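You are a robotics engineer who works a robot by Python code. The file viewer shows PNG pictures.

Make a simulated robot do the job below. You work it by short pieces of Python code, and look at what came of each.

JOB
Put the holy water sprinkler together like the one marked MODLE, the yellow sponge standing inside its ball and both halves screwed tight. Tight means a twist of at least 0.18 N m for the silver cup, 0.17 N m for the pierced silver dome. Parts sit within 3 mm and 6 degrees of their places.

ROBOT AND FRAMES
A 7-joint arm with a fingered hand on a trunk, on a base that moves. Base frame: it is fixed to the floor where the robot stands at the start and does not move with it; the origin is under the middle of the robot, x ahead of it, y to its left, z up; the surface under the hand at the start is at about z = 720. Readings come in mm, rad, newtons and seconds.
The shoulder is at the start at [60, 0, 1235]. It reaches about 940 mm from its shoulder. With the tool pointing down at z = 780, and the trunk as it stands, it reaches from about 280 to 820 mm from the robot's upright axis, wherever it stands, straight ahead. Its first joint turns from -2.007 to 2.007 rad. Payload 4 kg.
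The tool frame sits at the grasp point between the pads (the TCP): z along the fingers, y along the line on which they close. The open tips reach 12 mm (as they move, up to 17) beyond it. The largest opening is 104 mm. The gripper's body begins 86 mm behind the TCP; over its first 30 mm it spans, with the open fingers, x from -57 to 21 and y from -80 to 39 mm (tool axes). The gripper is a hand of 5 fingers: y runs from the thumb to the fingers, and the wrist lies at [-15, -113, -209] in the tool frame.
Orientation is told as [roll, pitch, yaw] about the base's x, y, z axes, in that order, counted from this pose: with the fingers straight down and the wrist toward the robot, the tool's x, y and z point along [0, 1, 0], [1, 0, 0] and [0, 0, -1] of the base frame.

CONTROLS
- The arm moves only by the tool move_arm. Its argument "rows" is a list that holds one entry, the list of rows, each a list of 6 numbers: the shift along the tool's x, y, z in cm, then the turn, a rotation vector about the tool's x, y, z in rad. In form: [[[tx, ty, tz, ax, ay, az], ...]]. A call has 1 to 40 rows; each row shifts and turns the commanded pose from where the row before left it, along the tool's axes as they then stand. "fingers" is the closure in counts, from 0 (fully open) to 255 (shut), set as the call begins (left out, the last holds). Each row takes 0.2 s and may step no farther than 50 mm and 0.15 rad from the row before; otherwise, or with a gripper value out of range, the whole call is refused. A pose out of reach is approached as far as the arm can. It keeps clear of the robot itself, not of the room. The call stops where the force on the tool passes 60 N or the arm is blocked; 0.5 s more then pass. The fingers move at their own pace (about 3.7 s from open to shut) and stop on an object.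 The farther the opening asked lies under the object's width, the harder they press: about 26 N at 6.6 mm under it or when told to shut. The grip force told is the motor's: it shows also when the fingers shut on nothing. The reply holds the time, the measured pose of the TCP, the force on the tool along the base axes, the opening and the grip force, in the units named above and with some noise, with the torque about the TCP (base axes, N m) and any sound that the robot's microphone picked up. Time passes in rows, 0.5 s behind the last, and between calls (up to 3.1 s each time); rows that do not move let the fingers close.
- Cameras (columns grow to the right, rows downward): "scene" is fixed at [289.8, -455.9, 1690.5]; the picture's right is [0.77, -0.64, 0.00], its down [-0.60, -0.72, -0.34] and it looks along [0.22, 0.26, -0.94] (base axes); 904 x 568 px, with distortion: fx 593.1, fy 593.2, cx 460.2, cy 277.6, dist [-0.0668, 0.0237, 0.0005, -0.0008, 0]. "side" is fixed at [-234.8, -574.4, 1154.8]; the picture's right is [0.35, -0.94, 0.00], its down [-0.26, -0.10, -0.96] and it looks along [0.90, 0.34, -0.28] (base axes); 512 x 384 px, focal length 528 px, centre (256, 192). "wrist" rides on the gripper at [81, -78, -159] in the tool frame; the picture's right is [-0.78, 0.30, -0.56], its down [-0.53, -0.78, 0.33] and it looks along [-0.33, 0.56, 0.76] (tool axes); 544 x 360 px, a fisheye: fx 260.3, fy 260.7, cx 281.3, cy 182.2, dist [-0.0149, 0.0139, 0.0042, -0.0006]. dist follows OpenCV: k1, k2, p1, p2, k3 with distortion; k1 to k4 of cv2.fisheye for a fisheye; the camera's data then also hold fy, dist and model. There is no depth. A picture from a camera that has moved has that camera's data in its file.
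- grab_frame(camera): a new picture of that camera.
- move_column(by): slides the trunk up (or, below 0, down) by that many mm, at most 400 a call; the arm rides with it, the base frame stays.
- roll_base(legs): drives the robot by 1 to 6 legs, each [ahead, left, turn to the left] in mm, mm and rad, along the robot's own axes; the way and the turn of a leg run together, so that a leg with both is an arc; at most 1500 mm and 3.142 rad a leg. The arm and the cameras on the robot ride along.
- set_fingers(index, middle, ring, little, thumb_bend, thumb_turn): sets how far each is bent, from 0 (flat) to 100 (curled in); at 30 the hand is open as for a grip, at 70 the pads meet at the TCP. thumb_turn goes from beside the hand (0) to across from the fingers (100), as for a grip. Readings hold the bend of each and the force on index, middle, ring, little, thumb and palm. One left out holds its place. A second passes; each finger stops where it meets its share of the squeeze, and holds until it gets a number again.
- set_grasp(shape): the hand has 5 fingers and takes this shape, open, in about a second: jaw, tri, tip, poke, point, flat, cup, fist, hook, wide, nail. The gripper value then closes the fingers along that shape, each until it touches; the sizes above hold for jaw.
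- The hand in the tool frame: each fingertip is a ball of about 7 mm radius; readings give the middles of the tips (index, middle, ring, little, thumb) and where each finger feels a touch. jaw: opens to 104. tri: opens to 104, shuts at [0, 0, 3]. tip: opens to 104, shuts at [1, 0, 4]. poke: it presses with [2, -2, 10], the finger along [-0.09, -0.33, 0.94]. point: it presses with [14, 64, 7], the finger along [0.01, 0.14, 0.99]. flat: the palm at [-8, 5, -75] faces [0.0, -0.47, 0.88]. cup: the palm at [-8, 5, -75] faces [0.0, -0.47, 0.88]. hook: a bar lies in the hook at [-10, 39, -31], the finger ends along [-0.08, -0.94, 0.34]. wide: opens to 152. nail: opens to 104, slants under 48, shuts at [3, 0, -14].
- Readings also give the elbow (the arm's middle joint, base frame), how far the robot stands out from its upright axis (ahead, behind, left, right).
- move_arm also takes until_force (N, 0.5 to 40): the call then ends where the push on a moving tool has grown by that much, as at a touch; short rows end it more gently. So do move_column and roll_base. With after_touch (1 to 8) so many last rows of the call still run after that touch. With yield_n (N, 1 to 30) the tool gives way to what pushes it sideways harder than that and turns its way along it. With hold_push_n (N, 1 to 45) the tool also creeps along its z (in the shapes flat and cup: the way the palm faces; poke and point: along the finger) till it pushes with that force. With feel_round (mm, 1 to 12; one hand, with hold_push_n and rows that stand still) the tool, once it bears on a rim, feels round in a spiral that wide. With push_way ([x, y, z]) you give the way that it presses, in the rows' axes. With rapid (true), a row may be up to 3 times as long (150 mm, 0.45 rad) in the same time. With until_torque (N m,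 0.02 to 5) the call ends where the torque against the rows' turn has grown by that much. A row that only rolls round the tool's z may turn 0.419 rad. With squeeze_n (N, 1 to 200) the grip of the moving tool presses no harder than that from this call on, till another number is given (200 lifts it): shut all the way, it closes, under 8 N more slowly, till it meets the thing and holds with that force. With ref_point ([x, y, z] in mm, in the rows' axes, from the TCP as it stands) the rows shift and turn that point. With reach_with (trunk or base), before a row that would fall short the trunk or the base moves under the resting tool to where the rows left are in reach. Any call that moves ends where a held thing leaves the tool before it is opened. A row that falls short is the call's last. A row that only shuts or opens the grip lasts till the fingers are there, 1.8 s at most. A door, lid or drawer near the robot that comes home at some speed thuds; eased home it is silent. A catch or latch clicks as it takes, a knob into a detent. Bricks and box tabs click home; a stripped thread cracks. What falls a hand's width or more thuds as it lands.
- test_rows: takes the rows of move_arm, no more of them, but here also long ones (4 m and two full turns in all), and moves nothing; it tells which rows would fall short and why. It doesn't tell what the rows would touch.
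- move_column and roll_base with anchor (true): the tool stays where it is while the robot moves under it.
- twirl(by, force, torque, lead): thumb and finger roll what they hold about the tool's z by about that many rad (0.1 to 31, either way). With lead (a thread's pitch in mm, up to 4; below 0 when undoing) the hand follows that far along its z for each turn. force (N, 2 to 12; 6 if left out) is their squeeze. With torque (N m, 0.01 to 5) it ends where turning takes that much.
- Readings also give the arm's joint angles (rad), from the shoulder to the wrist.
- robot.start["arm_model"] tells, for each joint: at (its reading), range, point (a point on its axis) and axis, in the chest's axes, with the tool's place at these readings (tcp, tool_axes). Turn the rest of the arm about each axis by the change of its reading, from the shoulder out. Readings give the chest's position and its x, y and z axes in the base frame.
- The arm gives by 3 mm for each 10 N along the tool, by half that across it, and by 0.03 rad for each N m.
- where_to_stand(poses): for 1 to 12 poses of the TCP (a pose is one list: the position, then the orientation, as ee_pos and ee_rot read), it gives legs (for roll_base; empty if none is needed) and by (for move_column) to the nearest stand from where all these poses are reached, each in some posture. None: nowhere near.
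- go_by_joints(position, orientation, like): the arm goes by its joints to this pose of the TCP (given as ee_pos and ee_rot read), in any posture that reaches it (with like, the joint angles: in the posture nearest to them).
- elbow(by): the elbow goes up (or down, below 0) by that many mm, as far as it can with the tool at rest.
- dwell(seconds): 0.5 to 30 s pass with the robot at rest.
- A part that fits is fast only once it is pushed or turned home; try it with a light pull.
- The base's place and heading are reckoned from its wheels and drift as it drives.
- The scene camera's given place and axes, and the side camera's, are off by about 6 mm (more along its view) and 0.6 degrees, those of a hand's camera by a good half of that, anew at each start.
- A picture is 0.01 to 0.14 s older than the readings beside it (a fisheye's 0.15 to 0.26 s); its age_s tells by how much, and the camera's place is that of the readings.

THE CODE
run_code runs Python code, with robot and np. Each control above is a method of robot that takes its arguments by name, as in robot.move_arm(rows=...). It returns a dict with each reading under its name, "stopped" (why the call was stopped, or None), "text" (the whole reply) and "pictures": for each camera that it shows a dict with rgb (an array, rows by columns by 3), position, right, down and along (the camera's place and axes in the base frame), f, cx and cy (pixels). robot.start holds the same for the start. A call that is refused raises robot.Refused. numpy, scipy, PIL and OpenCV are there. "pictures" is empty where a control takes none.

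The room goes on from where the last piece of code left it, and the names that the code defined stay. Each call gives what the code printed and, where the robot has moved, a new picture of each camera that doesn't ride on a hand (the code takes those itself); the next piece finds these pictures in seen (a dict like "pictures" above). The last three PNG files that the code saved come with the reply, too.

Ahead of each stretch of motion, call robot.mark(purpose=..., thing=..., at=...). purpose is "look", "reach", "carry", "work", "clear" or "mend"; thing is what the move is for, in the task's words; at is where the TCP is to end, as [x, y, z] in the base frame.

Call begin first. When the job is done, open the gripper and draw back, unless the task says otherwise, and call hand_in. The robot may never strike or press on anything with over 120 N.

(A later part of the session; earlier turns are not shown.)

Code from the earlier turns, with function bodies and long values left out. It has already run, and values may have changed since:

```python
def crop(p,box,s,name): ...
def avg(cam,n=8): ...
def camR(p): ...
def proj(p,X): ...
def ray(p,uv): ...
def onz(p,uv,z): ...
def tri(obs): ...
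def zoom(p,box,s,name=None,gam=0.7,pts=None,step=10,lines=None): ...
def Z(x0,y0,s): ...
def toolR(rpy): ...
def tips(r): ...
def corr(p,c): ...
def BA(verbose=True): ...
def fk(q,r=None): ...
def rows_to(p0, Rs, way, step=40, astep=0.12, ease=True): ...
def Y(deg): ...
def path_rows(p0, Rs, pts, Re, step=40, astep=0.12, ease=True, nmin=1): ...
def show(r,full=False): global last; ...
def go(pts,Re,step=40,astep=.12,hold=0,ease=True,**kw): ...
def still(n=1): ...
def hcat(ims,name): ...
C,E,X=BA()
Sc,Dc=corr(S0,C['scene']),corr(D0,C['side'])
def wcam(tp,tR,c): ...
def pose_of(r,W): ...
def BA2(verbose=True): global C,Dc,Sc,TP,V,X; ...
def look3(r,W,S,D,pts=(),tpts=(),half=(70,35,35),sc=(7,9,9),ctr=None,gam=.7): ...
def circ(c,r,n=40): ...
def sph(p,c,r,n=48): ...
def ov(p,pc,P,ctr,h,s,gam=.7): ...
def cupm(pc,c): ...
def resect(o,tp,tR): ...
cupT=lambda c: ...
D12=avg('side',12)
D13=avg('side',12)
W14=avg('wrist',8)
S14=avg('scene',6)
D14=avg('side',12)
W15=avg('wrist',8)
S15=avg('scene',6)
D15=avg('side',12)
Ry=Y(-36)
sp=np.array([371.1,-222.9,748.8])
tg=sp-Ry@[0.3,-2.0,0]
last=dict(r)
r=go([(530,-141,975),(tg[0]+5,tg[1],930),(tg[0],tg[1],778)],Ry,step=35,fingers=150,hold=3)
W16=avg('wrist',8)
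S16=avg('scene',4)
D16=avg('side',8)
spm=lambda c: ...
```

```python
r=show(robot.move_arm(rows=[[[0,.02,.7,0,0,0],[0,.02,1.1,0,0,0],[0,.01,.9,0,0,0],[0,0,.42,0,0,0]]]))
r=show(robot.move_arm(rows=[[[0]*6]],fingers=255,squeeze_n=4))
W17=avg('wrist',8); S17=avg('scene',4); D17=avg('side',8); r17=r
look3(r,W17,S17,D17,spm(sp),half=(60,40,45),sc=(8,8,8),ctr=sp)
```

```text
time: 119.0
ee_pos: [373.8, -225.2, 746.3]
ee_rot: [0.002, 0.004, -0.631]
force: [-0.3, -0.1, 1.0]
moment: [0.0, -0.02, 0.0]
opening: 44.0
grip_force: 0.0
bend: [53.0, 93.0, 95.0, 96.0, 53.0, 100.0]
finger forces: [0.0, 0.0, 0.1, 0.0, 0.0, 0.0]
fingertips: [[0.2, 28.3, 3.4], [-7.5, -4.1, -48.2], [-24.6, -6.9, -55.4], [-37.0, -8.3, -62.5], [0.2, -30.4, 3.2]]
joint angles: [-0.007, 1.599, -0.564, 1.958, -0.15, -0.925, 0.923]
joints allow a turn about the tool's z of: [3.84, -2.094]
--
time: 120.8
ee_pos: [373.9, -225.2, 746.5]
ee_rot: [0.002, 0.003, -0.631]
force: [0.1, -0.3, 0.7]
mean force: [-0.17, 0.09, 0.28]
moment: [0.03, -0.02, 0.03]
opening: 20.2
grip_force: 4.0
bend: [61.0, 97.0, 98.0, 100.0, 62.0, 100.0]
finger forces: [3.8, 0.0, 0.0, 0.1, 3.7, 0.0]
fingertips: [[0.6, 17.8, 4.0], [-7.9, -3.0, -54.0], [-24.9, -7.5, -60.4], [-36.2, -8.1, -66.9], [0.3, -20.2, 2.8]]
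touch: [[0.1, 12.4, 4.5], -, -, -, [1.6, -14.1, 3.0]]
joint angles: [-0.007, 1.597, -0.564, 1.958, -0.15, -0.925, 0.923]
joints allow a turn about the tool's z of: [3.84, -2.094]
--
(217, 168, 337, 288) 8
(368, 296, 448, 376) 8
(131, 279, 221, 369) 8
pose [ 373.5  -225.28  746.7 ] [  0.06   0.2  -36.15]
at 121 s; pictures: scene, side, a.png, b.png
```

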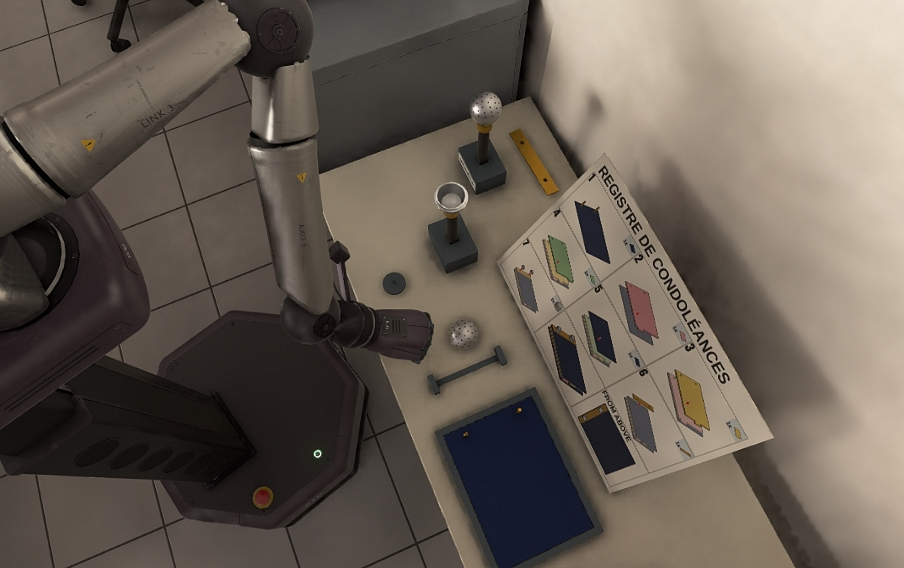

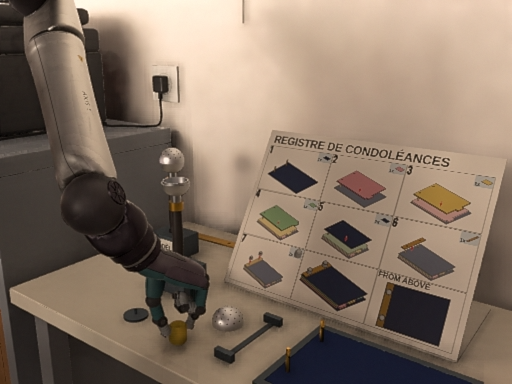

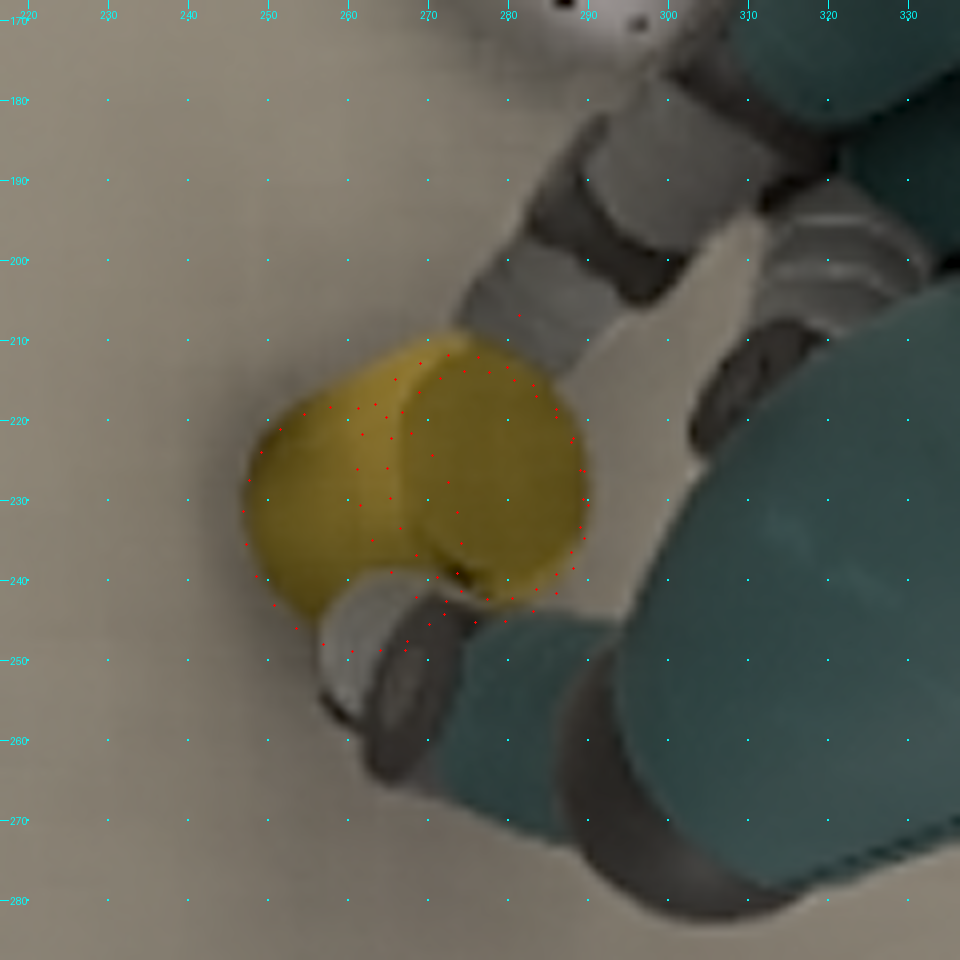

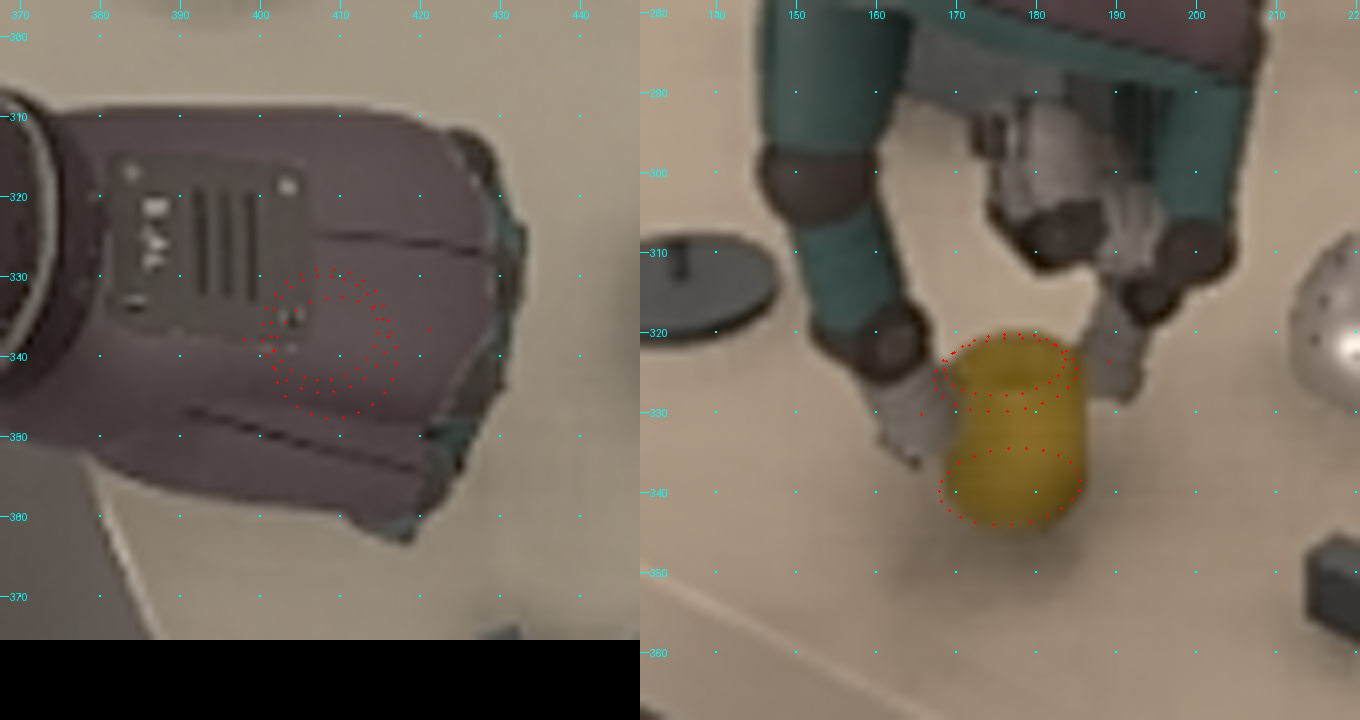

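```python
AX=np.array([533.6,-138.7,916.8])
tg=AX-Ry@[0.3,-1.2,0]
robot.mark(purpose='carry',thing='yellow sponge',at=[float(tg[0]),float(tg[1]),933])
last=dict(r); last['ee_pos']=[373.0,-224.5,746.7]; last['ee_rot']=[0.0015,0.0035,-0.631]
r=go([(375,-224,900),(460,-178,1000),(tg[0],tg[1],962)],Ry,step=35,hold=3)
W18=avg('wrist',8); S18=avg('scene',4); D18=avg('side',8); r18=r
spT=lambda c:np.r_[circ(c,11,24),circ(np.array(c)+[0,0,2],13,24),circ(np.array(c)+[0,0,25.3],13,24)]
look3(r,W18,S18,D18,np.r_[circ(AX,25),circ(AX+[0,0,4],22)],spT([.3,-1.2,-2.3]),half=(60,40,45),sc=(8,8,8),ctr=AX+[0,0,20])
print(tg)
```

```text
time: 124.1
ee_pos: [535.6, -137.7, 963.9]
ee_rot: [0.001, -0.006, -0.631]
force: [-0.3, 0.2, 0.3]
mean force: [-0.11, 0.27, -0.47]
moment: [0.0, -0.04, -0.01]
opening: 20.1
grip_force: 3.8
bend: [61.0, 98.0, 100.0, 100.0, 62.0, 100.0]
finger forces: [3.7, 0.0, 0.0, 0.1, 3.7, 0.0]
fingertips: [[0.6, 17.8, 4.0], [-7.8, -4.1, -54.6], [-24.5, -7.2, -62.7], [-36.7, -6.0, -68.2], [0.3, -20.2, 2.8]]
touch: [[0.0, 13.3, 3.6], -, -, -, [0.9, -14.1, 2.7]]
joint angles: [-0.302, 0.881, -0.634, 1.974, -0.562, -0.202, 1.22]
joints allow a turn about the tool's z of: [3.142, -6.283]
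--
(201, 173, 321, 293) 8
(411, 150, 491, 230) 8
(129, 125, 219, 215) 8
pose [ 535.38 -138.51  963.19] [  0.02  -0.34 -36.16]
[ 534.39 -139.65  916.8 ]
at 124 s; pictures: scene, side, a.png, b.png
```

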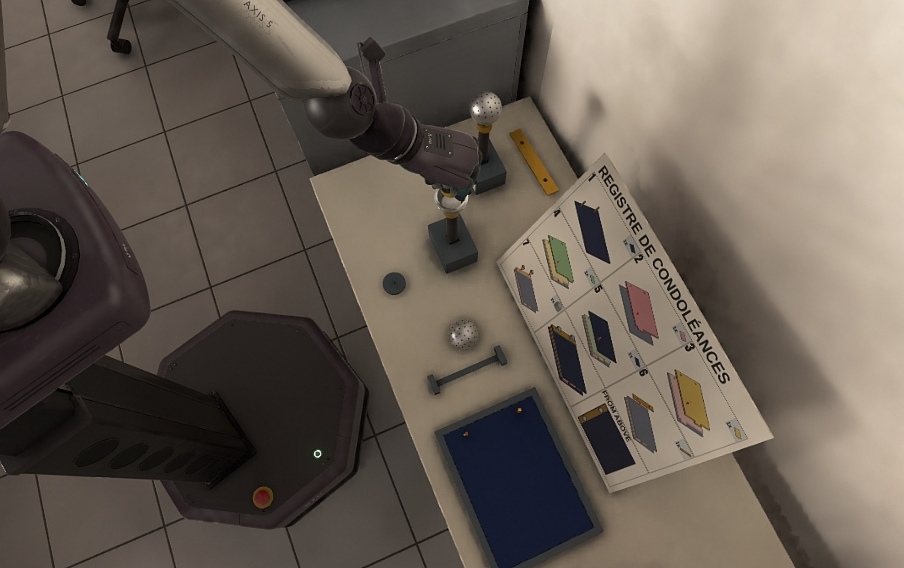

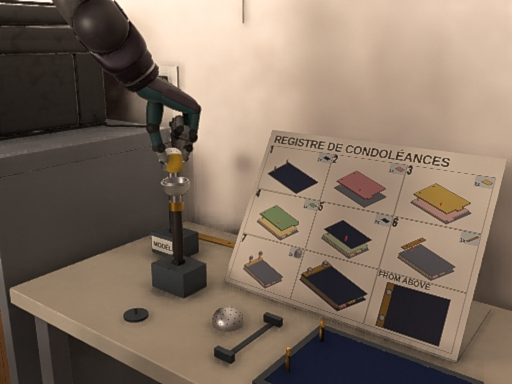

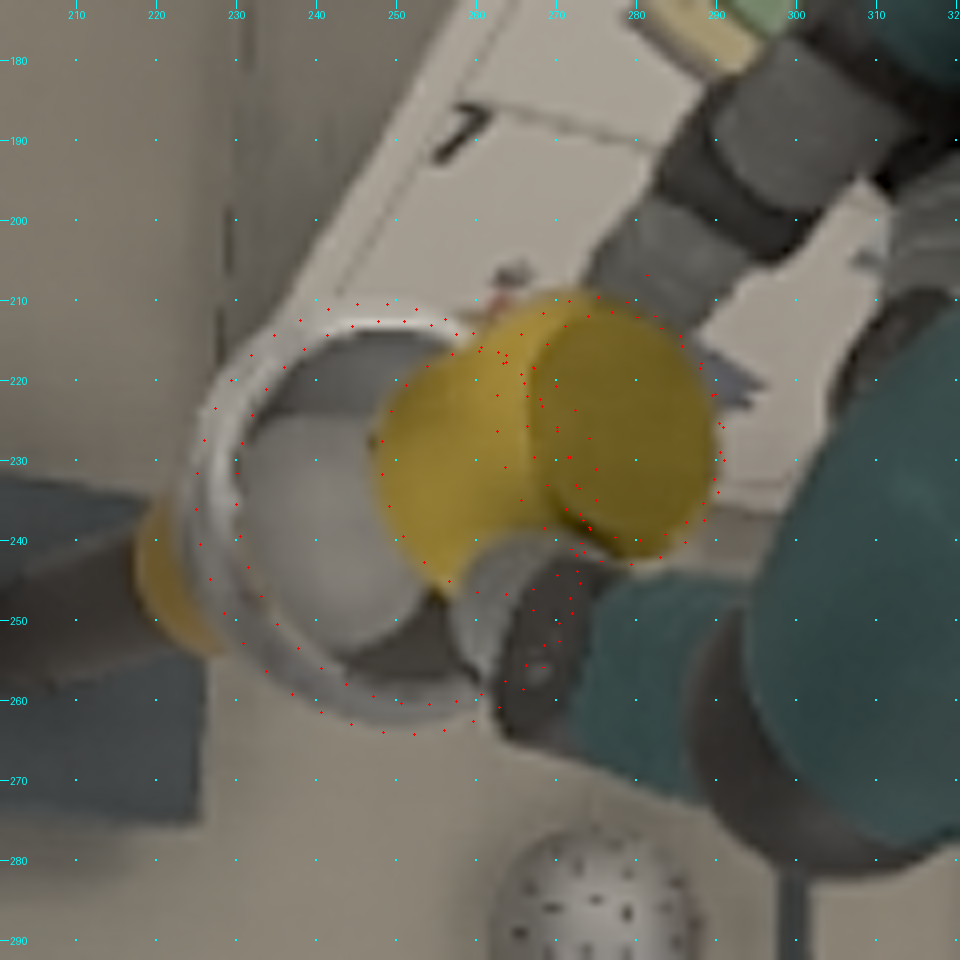

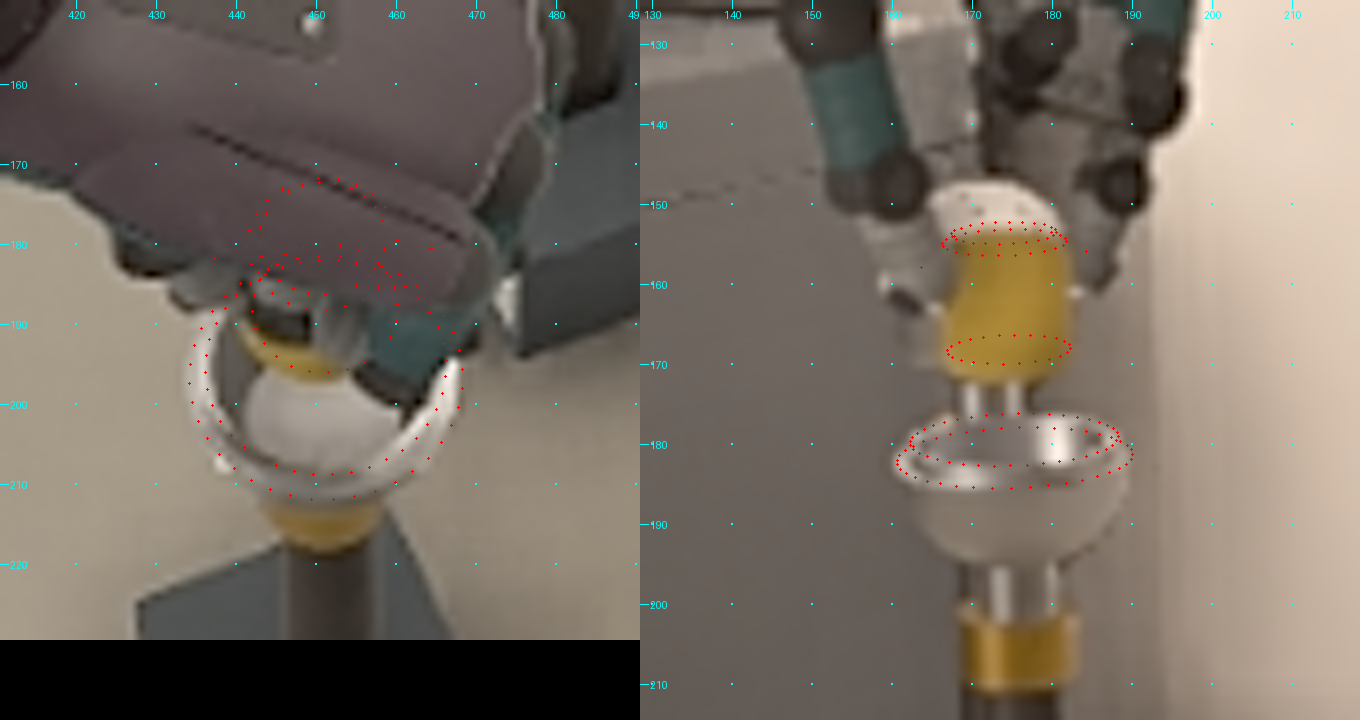

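```python
r=show(robot.move_arm(rows=[[[-.06,-.015,.7,0,0,0],[-.06,-.015,.9,0,0,0],[-.05,-.01,.8,0,0,0]]+[[0,0,.15,0,0,0]]*8],until_force=1.5))
W19=avg('wrist',8); S19=avg('scene',4); D19=avg('side',8); r19=r
look3(r,W19,S19,D19,np.r_[circ(AX,25),circ(AX+[0,0,4],22)],spT([.6,-1.3,-1.8]),half=(60,40,45),sc=(8,8,8),ctr=AX+[0,0,10])
```

```text
time: 127.5
ee_pos: [534.1, -139.7, 927.7]
ee_rot: [0.001, -0.006, -0.631]
force: [-0.2, -0.5, 0.0]
moment: [0.0, 0.0, 0.0]
opening: 20.1
grip_force: 4.1
bend: [61.0, 98.0, 100.0, 100.0, 62.0, 100.0]
finger forces: [3.7, 0.0, 0.1, 0.0, 3.7, 0.0]
fingertips: [[0.6, 17.8, 4.0], [-7.8, -4.1, -54.6], [-24.5, -7.2, -62.7], [-36.7, -6.0, -68.2], [0.3, -20.2, 2.8]]
touch: [[-1.4, 13.3, 3.8], -, -, -, [0.4, -13.7, 2.8]]
joint angles: [-0.318, 0.998, -0.649, 1.95, -0.487, -0.278, 1.216]
joints allow a turn about the tool's z of: [3.142, -6.283]
stopped in row 11: the force on the tool changed by as much as was asked; the commanded pose now lies on the row's line, as far along as the tool got
--
(215, 166, 335, 286) 8
(411, 153, 491, 233) 8
(130, 131, 220, 221) 8
pose [ 534.04 -139.96  928.22] [  0.01  -0.35 -36.21]
at 128 s; pictures: scene, side, a.png, b.png
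```

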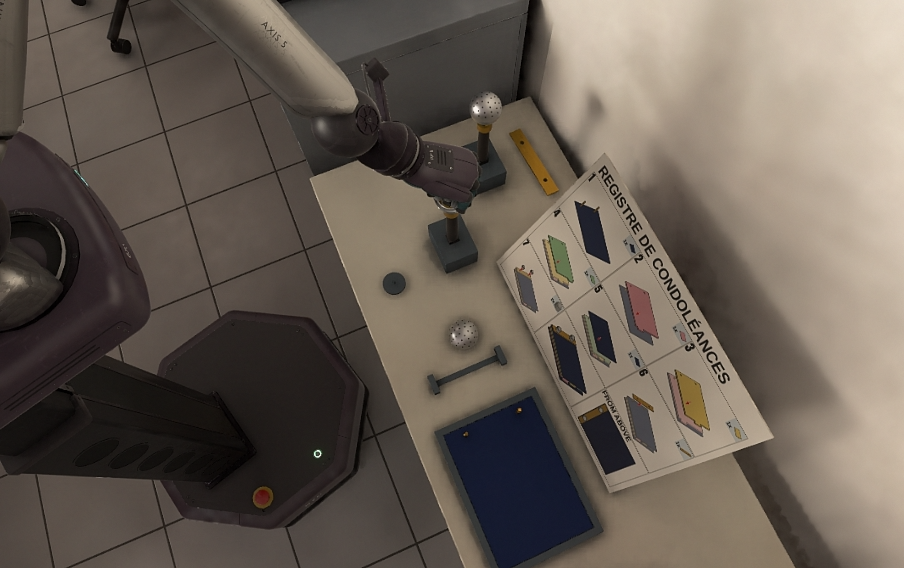

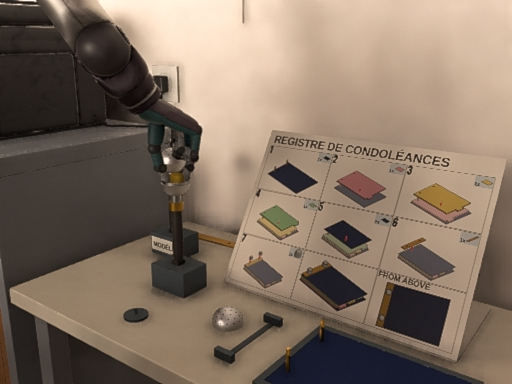

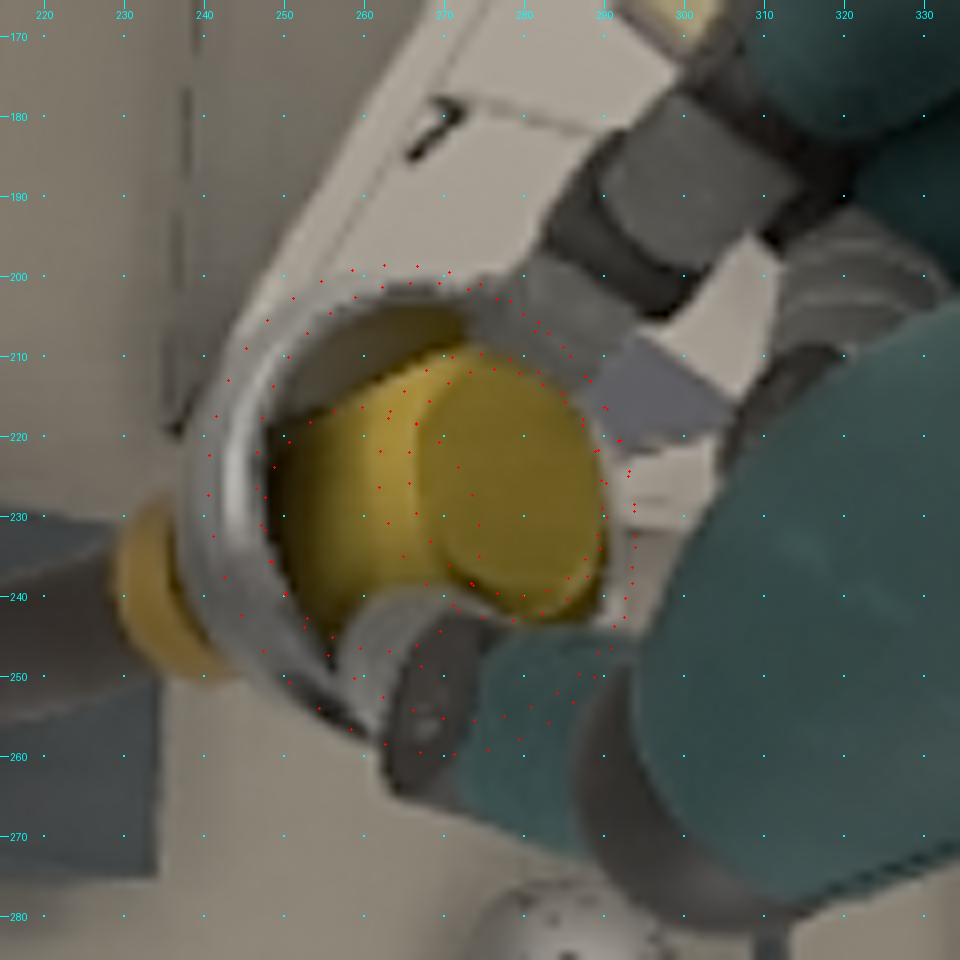

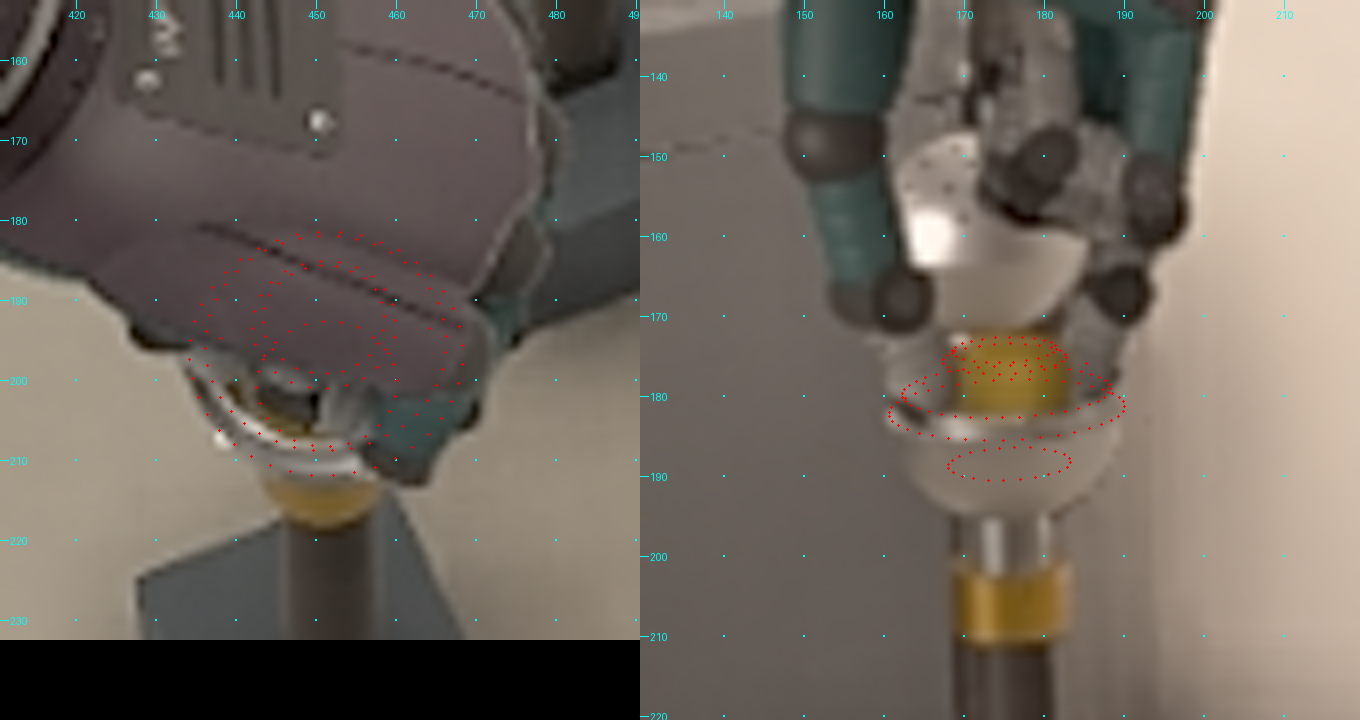

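```python
robot.mark(purpose='clear',thing='yellow sponge',at=[534,-140,950])
r=show(robot.move_arm(rows=[[[0,0,-.01,0,0,0],[0,0,-.04,0,0,0],[0,0,-.15,0,0,0],[0,0,-.4,0,0,0],[0,0,-.7,0,0,0],[0,0,-.9,0,0,0]]],fingers=183))
W20=avg('wrist',6); S20=avg('scene',4); D20=avg('side',6); r20=r
look3(r,W20,S20,D20,np.r_[circ(AX+[0,0,4],22),circ(AX+[0,0,13.3],11,24)],half=(60,40,45),sc=(8,8,8),ctr=AX+[0,0,10])
```

```text
time: 130.2
ee_pos: [534.4, -138.9, 948.2]
ee_rot: [0.001, -0.006, -0.631]
force: [0.2, 0.1, -0.1]
moment: [-0.01, 0.03, 0.01]
opening: 29.1
grip_force: 0.2
bend: [59.0, 93.0, 95.0, 96.0, 60.0, 100.0]
finger forces: [0.0, 0.0, 0.0, 0.0, 0.0, 0.1]
fingertips: [[1.3, 20.8, 4.3], [-8.6, -4.2, -47.3], [-25.9, -7.3, -55.7], [-36.0, -8.0, -62.7], [-0.1, -22.7, 2.7]]
joint angles: [-0.304, 0.925, -0.637, 1.967, -0.524, -0.234, 1.204]
joints allow a turn about the tool's z of: [3.142, -6.283]
--
(202, 171, 322, 291) 8
(411, 153, 491, 233) 8
(130, 131, 220, 221) 8
pose [ 534.2  -139.72  949.11] [  0.01  -0.3  -36.13]
at 130 s; pictures: scene, side, a.png, b.png
```

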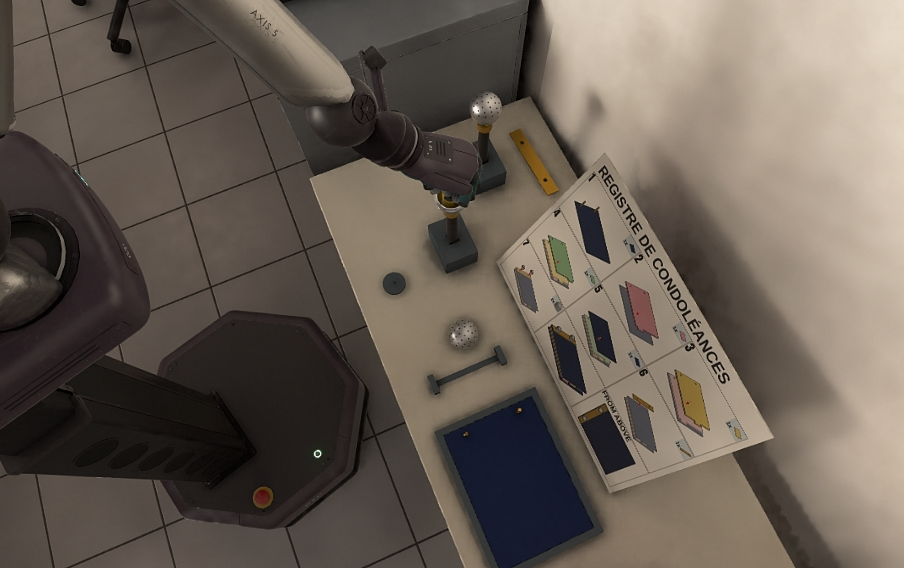

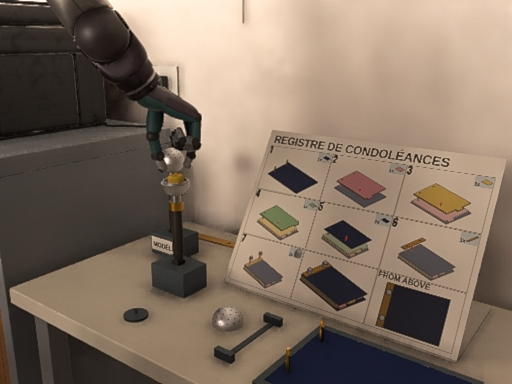

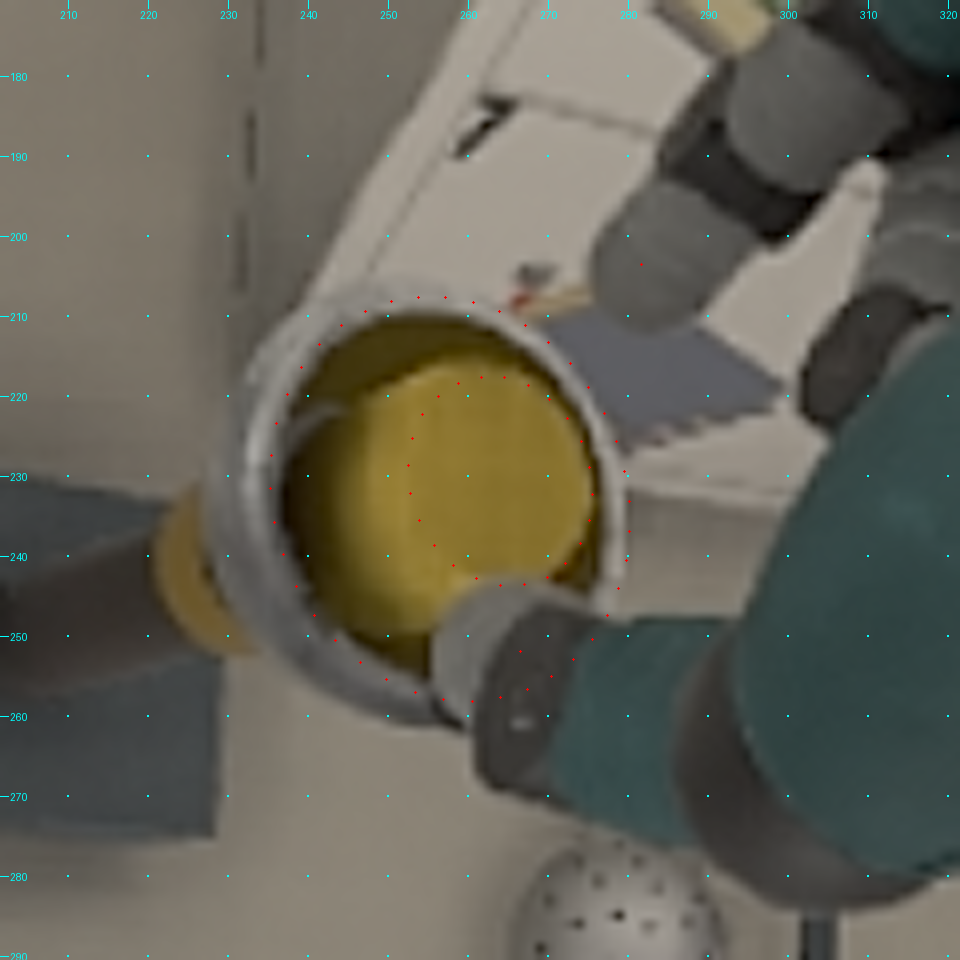

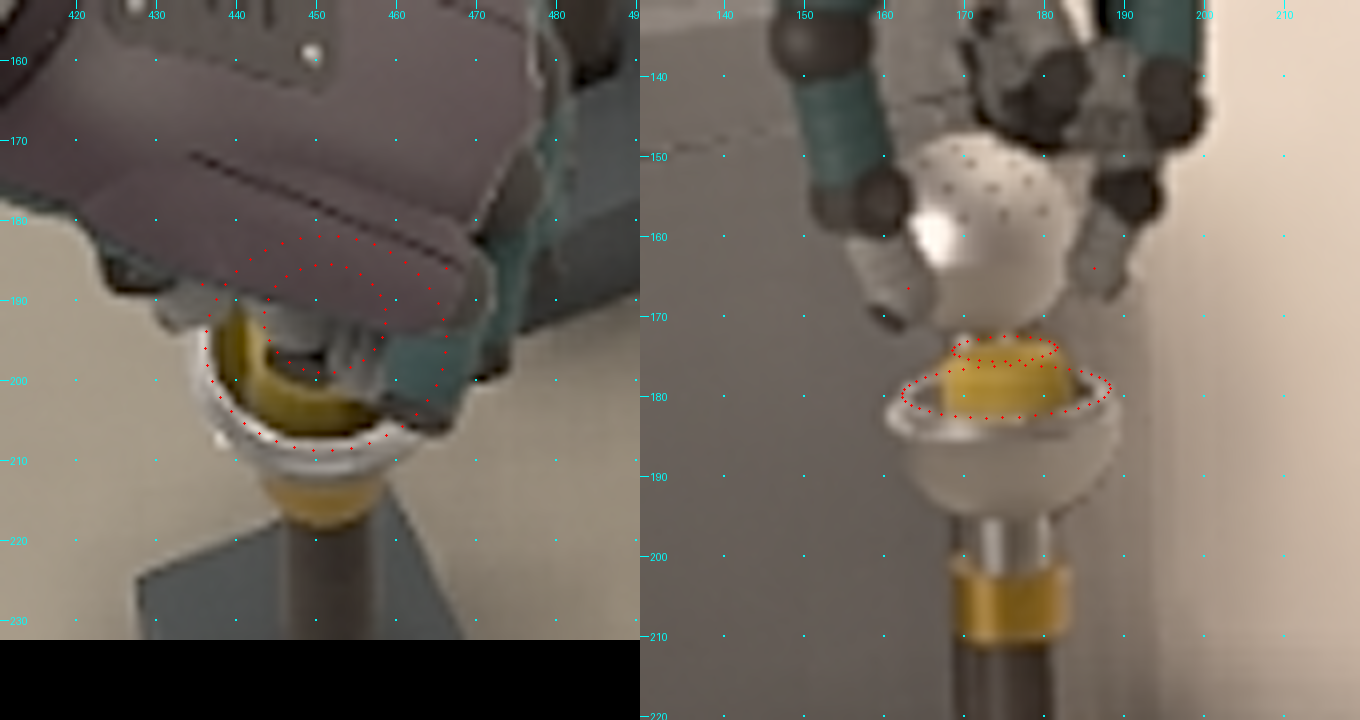

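```python
dc=np.array([447.0,-272.0,724.3]); tg=dc-Ry@[0,-1.6,0]; tg[2]=732.5
robot.mark(purpose='reach',thing='pierced silver dome',at=[float(v) for v in tg])
last=dict(r); last['ee_pos']=[534.2,-139.7,950]; last['ee_rot']=[0.001,-0.002,-0.631]
r=go([(520,-160,980),(tg[0],tg[1],950),(tg[0],tg[1],772)],Y(-36.15),step=35,fingers=98,hold=3)
W21=avg('wrist',8); S21=avg('scene',6); D21=avg('side',8); r21=r
look3(r,W21,S21,D21,np.r_[circ(dc,25),sph(wcam(*pose_of(r,W21),C['wrist']),dc,25)],half=(65,40,45),sc=(7,8,8),ctr=dc+[0,0,20])
hcat([ov(S21,Sc,np.r_[circ(AX+[0,0,4],22),circ(AX+[0,0,13],11,24)],AX,28,10),ov(D21,Dc,np.r_[circ(AX+[0,0,4],22),circ(AX+[0,0,13],11,24)],AX,28,10)],'c.png')
print(tg)
```

```text
time: 133.3
ee_pos: [447.7, -275.2, 771.5]
ee_rot: [-0.001, -0.001, -0.63]
force: [-0.1, -0.6, 0.8]
mean force: [0.05, -0.01, -0.16]
moment: [0.03, -0.01, -0.02]
opening: 63.0
grip_force: 0.1
bend: [45.0, 93.0, 95.0, 96.0, 45.0, 100.0]
finger forces: [0.0, 0.0, 0.0, 0.0, 0.0, 0.1]
fingertips: [[1.4, 39.8, 3.6], [-8.6, -4.2, -47.3], [-25.9, -7.3, -55.7], [-36.0, -8.0, -62.7], [0.3, -40.2, 4.1]]
joint angles: [0.094, 1.473, -0.595, 1.777, -0.346, -0.703, 0.979]
joints allow a turn about the tool's z of: [3.316, -5.236]
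--
(192, 168, 322, 298) 7
(422, 291, 502, 371) 8
(182, 264, 272, 354) 8
pose [ 448.09 -275.07  771.35] [  0.01  -0.07 -36.07]
[ 448.29 -272.94  732.5 ]
at 133 s; pictures: scene, side, a.png, b.png, c.png
```

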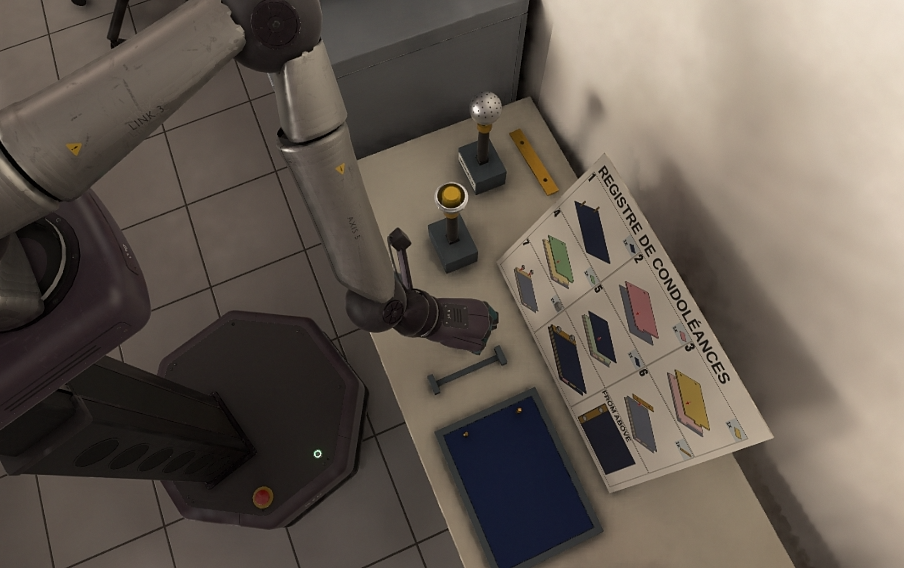

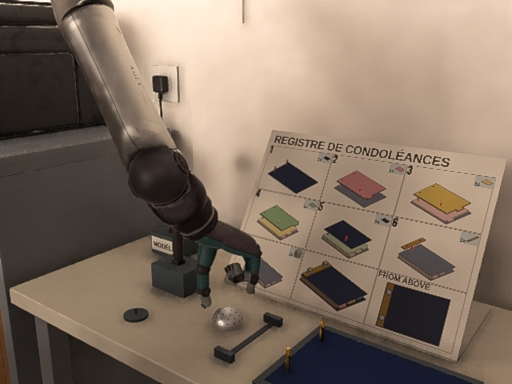

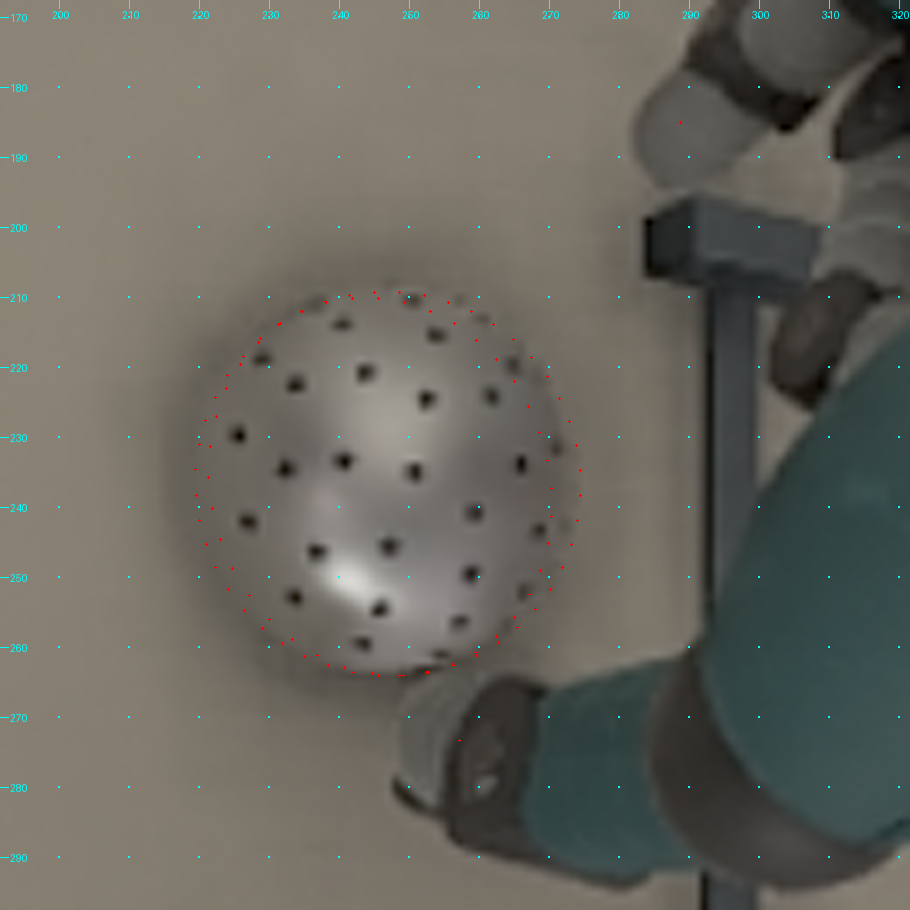

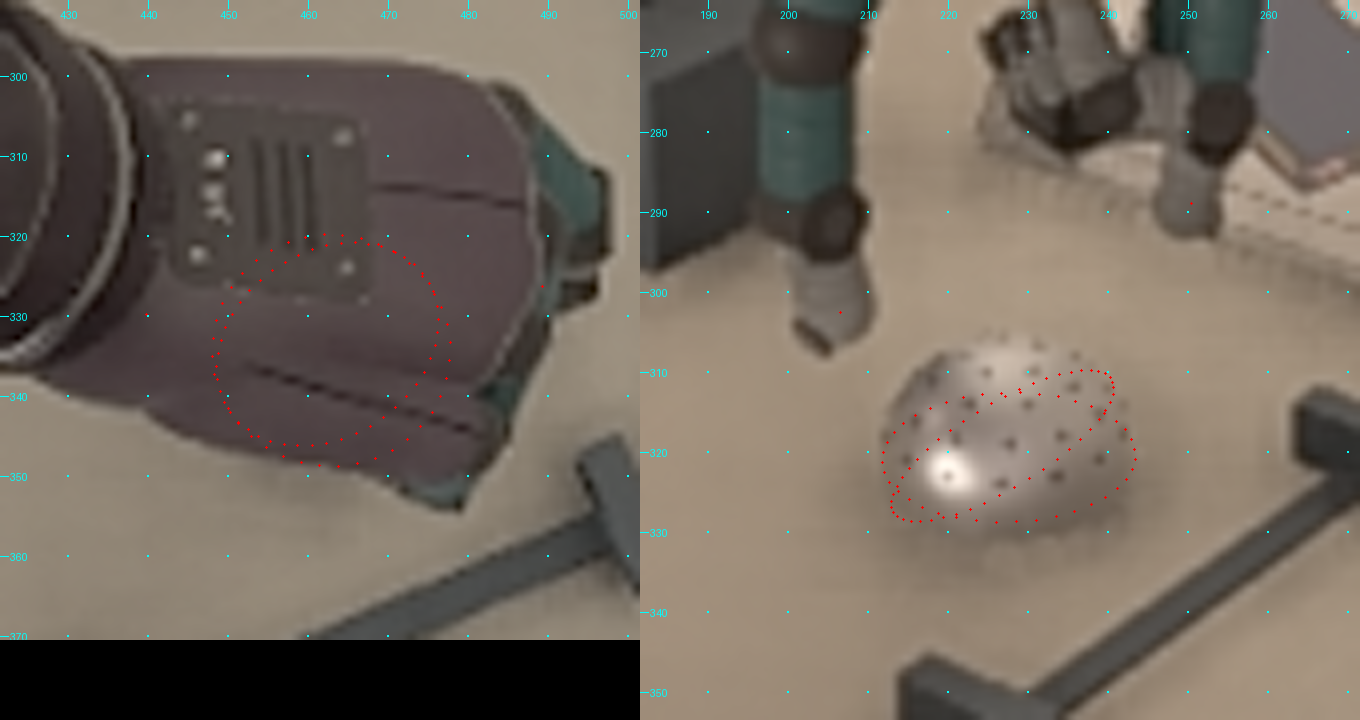

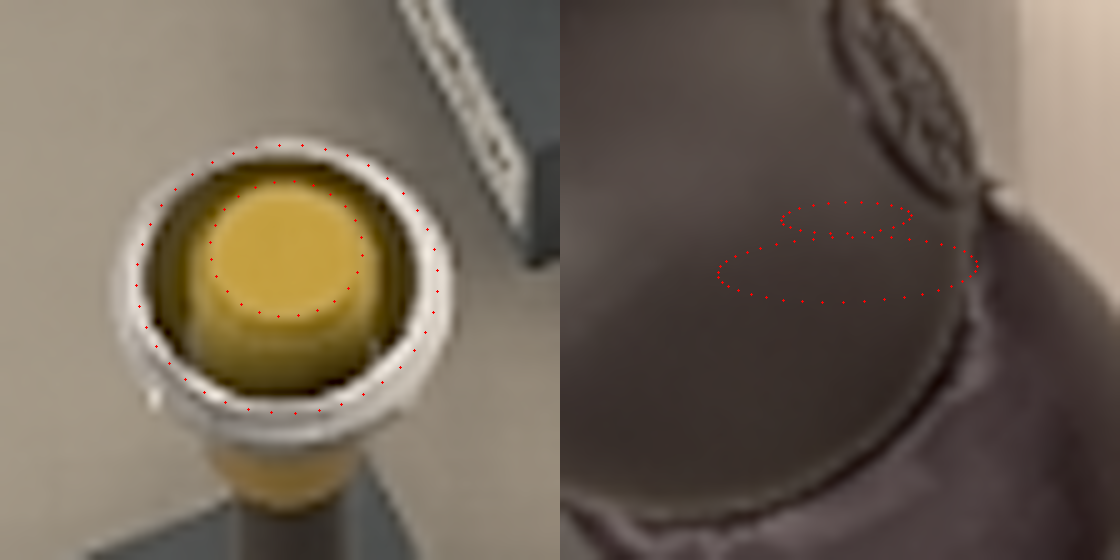

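```python
r=show(robot.move_arm(rows=[[[.05,-.05,.9,0,0,0],[.06,-.05,1.2,0,0,0],[.04,-.04,1.1,0,0,0],[0,0,.4,0,0,0]]+[[0,0,.13,0,0,0]]*3+[[0]*6]*2],until_force=2))
W22=avg('wrist',8); S22=avg('scene',4); D22=avg('side',8); r22=r
look3(r,W22,S22,D22,np.r_[sph(wcam(*pose_of(r,W22),C['wrist']),dc,25)],half=(65,40,40),sc=(7,8,10),ctr=dc+[0,0,10])
```

```text
time: 135.9
ee_pos: [446.8, -273.0, 731.1]
ee_rot: [-0.001, -0.001, -0.63]
force: [0.3, 0.1, 0.0]
mean force: [0.22, -0.06, -0.27]
moment: [0.01, 0.01, -0.03]
opening: 63.0
grip_force: 0.1
bend: [45.0, 93.0, 95.0, 96.0, 45.0, 100.0]
finger forces: [0.0, 0.0, 0.0, 0.0, 0.0, 0.0]
fingertips: [[1.4, 39.8, 3.6], [-8.6, -4.2, -47.3], [-25.9, -7.3, -55.7], [-36.0, -8.0, -62.7], [0.3, -40.2, 4.1]]
joint angles: [0.091, 1.587, -0.579, 1.689, -0.271, -0.707, 0.97]
joints allow a turn about the tool's z of: [3.316, -3.491]
--
(214, 159, 344, 289) 7
(422, 292, 502, 372) 8
(187, 274, 267, 354) 10
pose [ 447.11 -272.29  731.61] [ -0.05  -0.01 -36.13]
at 136 s; pictures: scene, side, a.png, b.png
```

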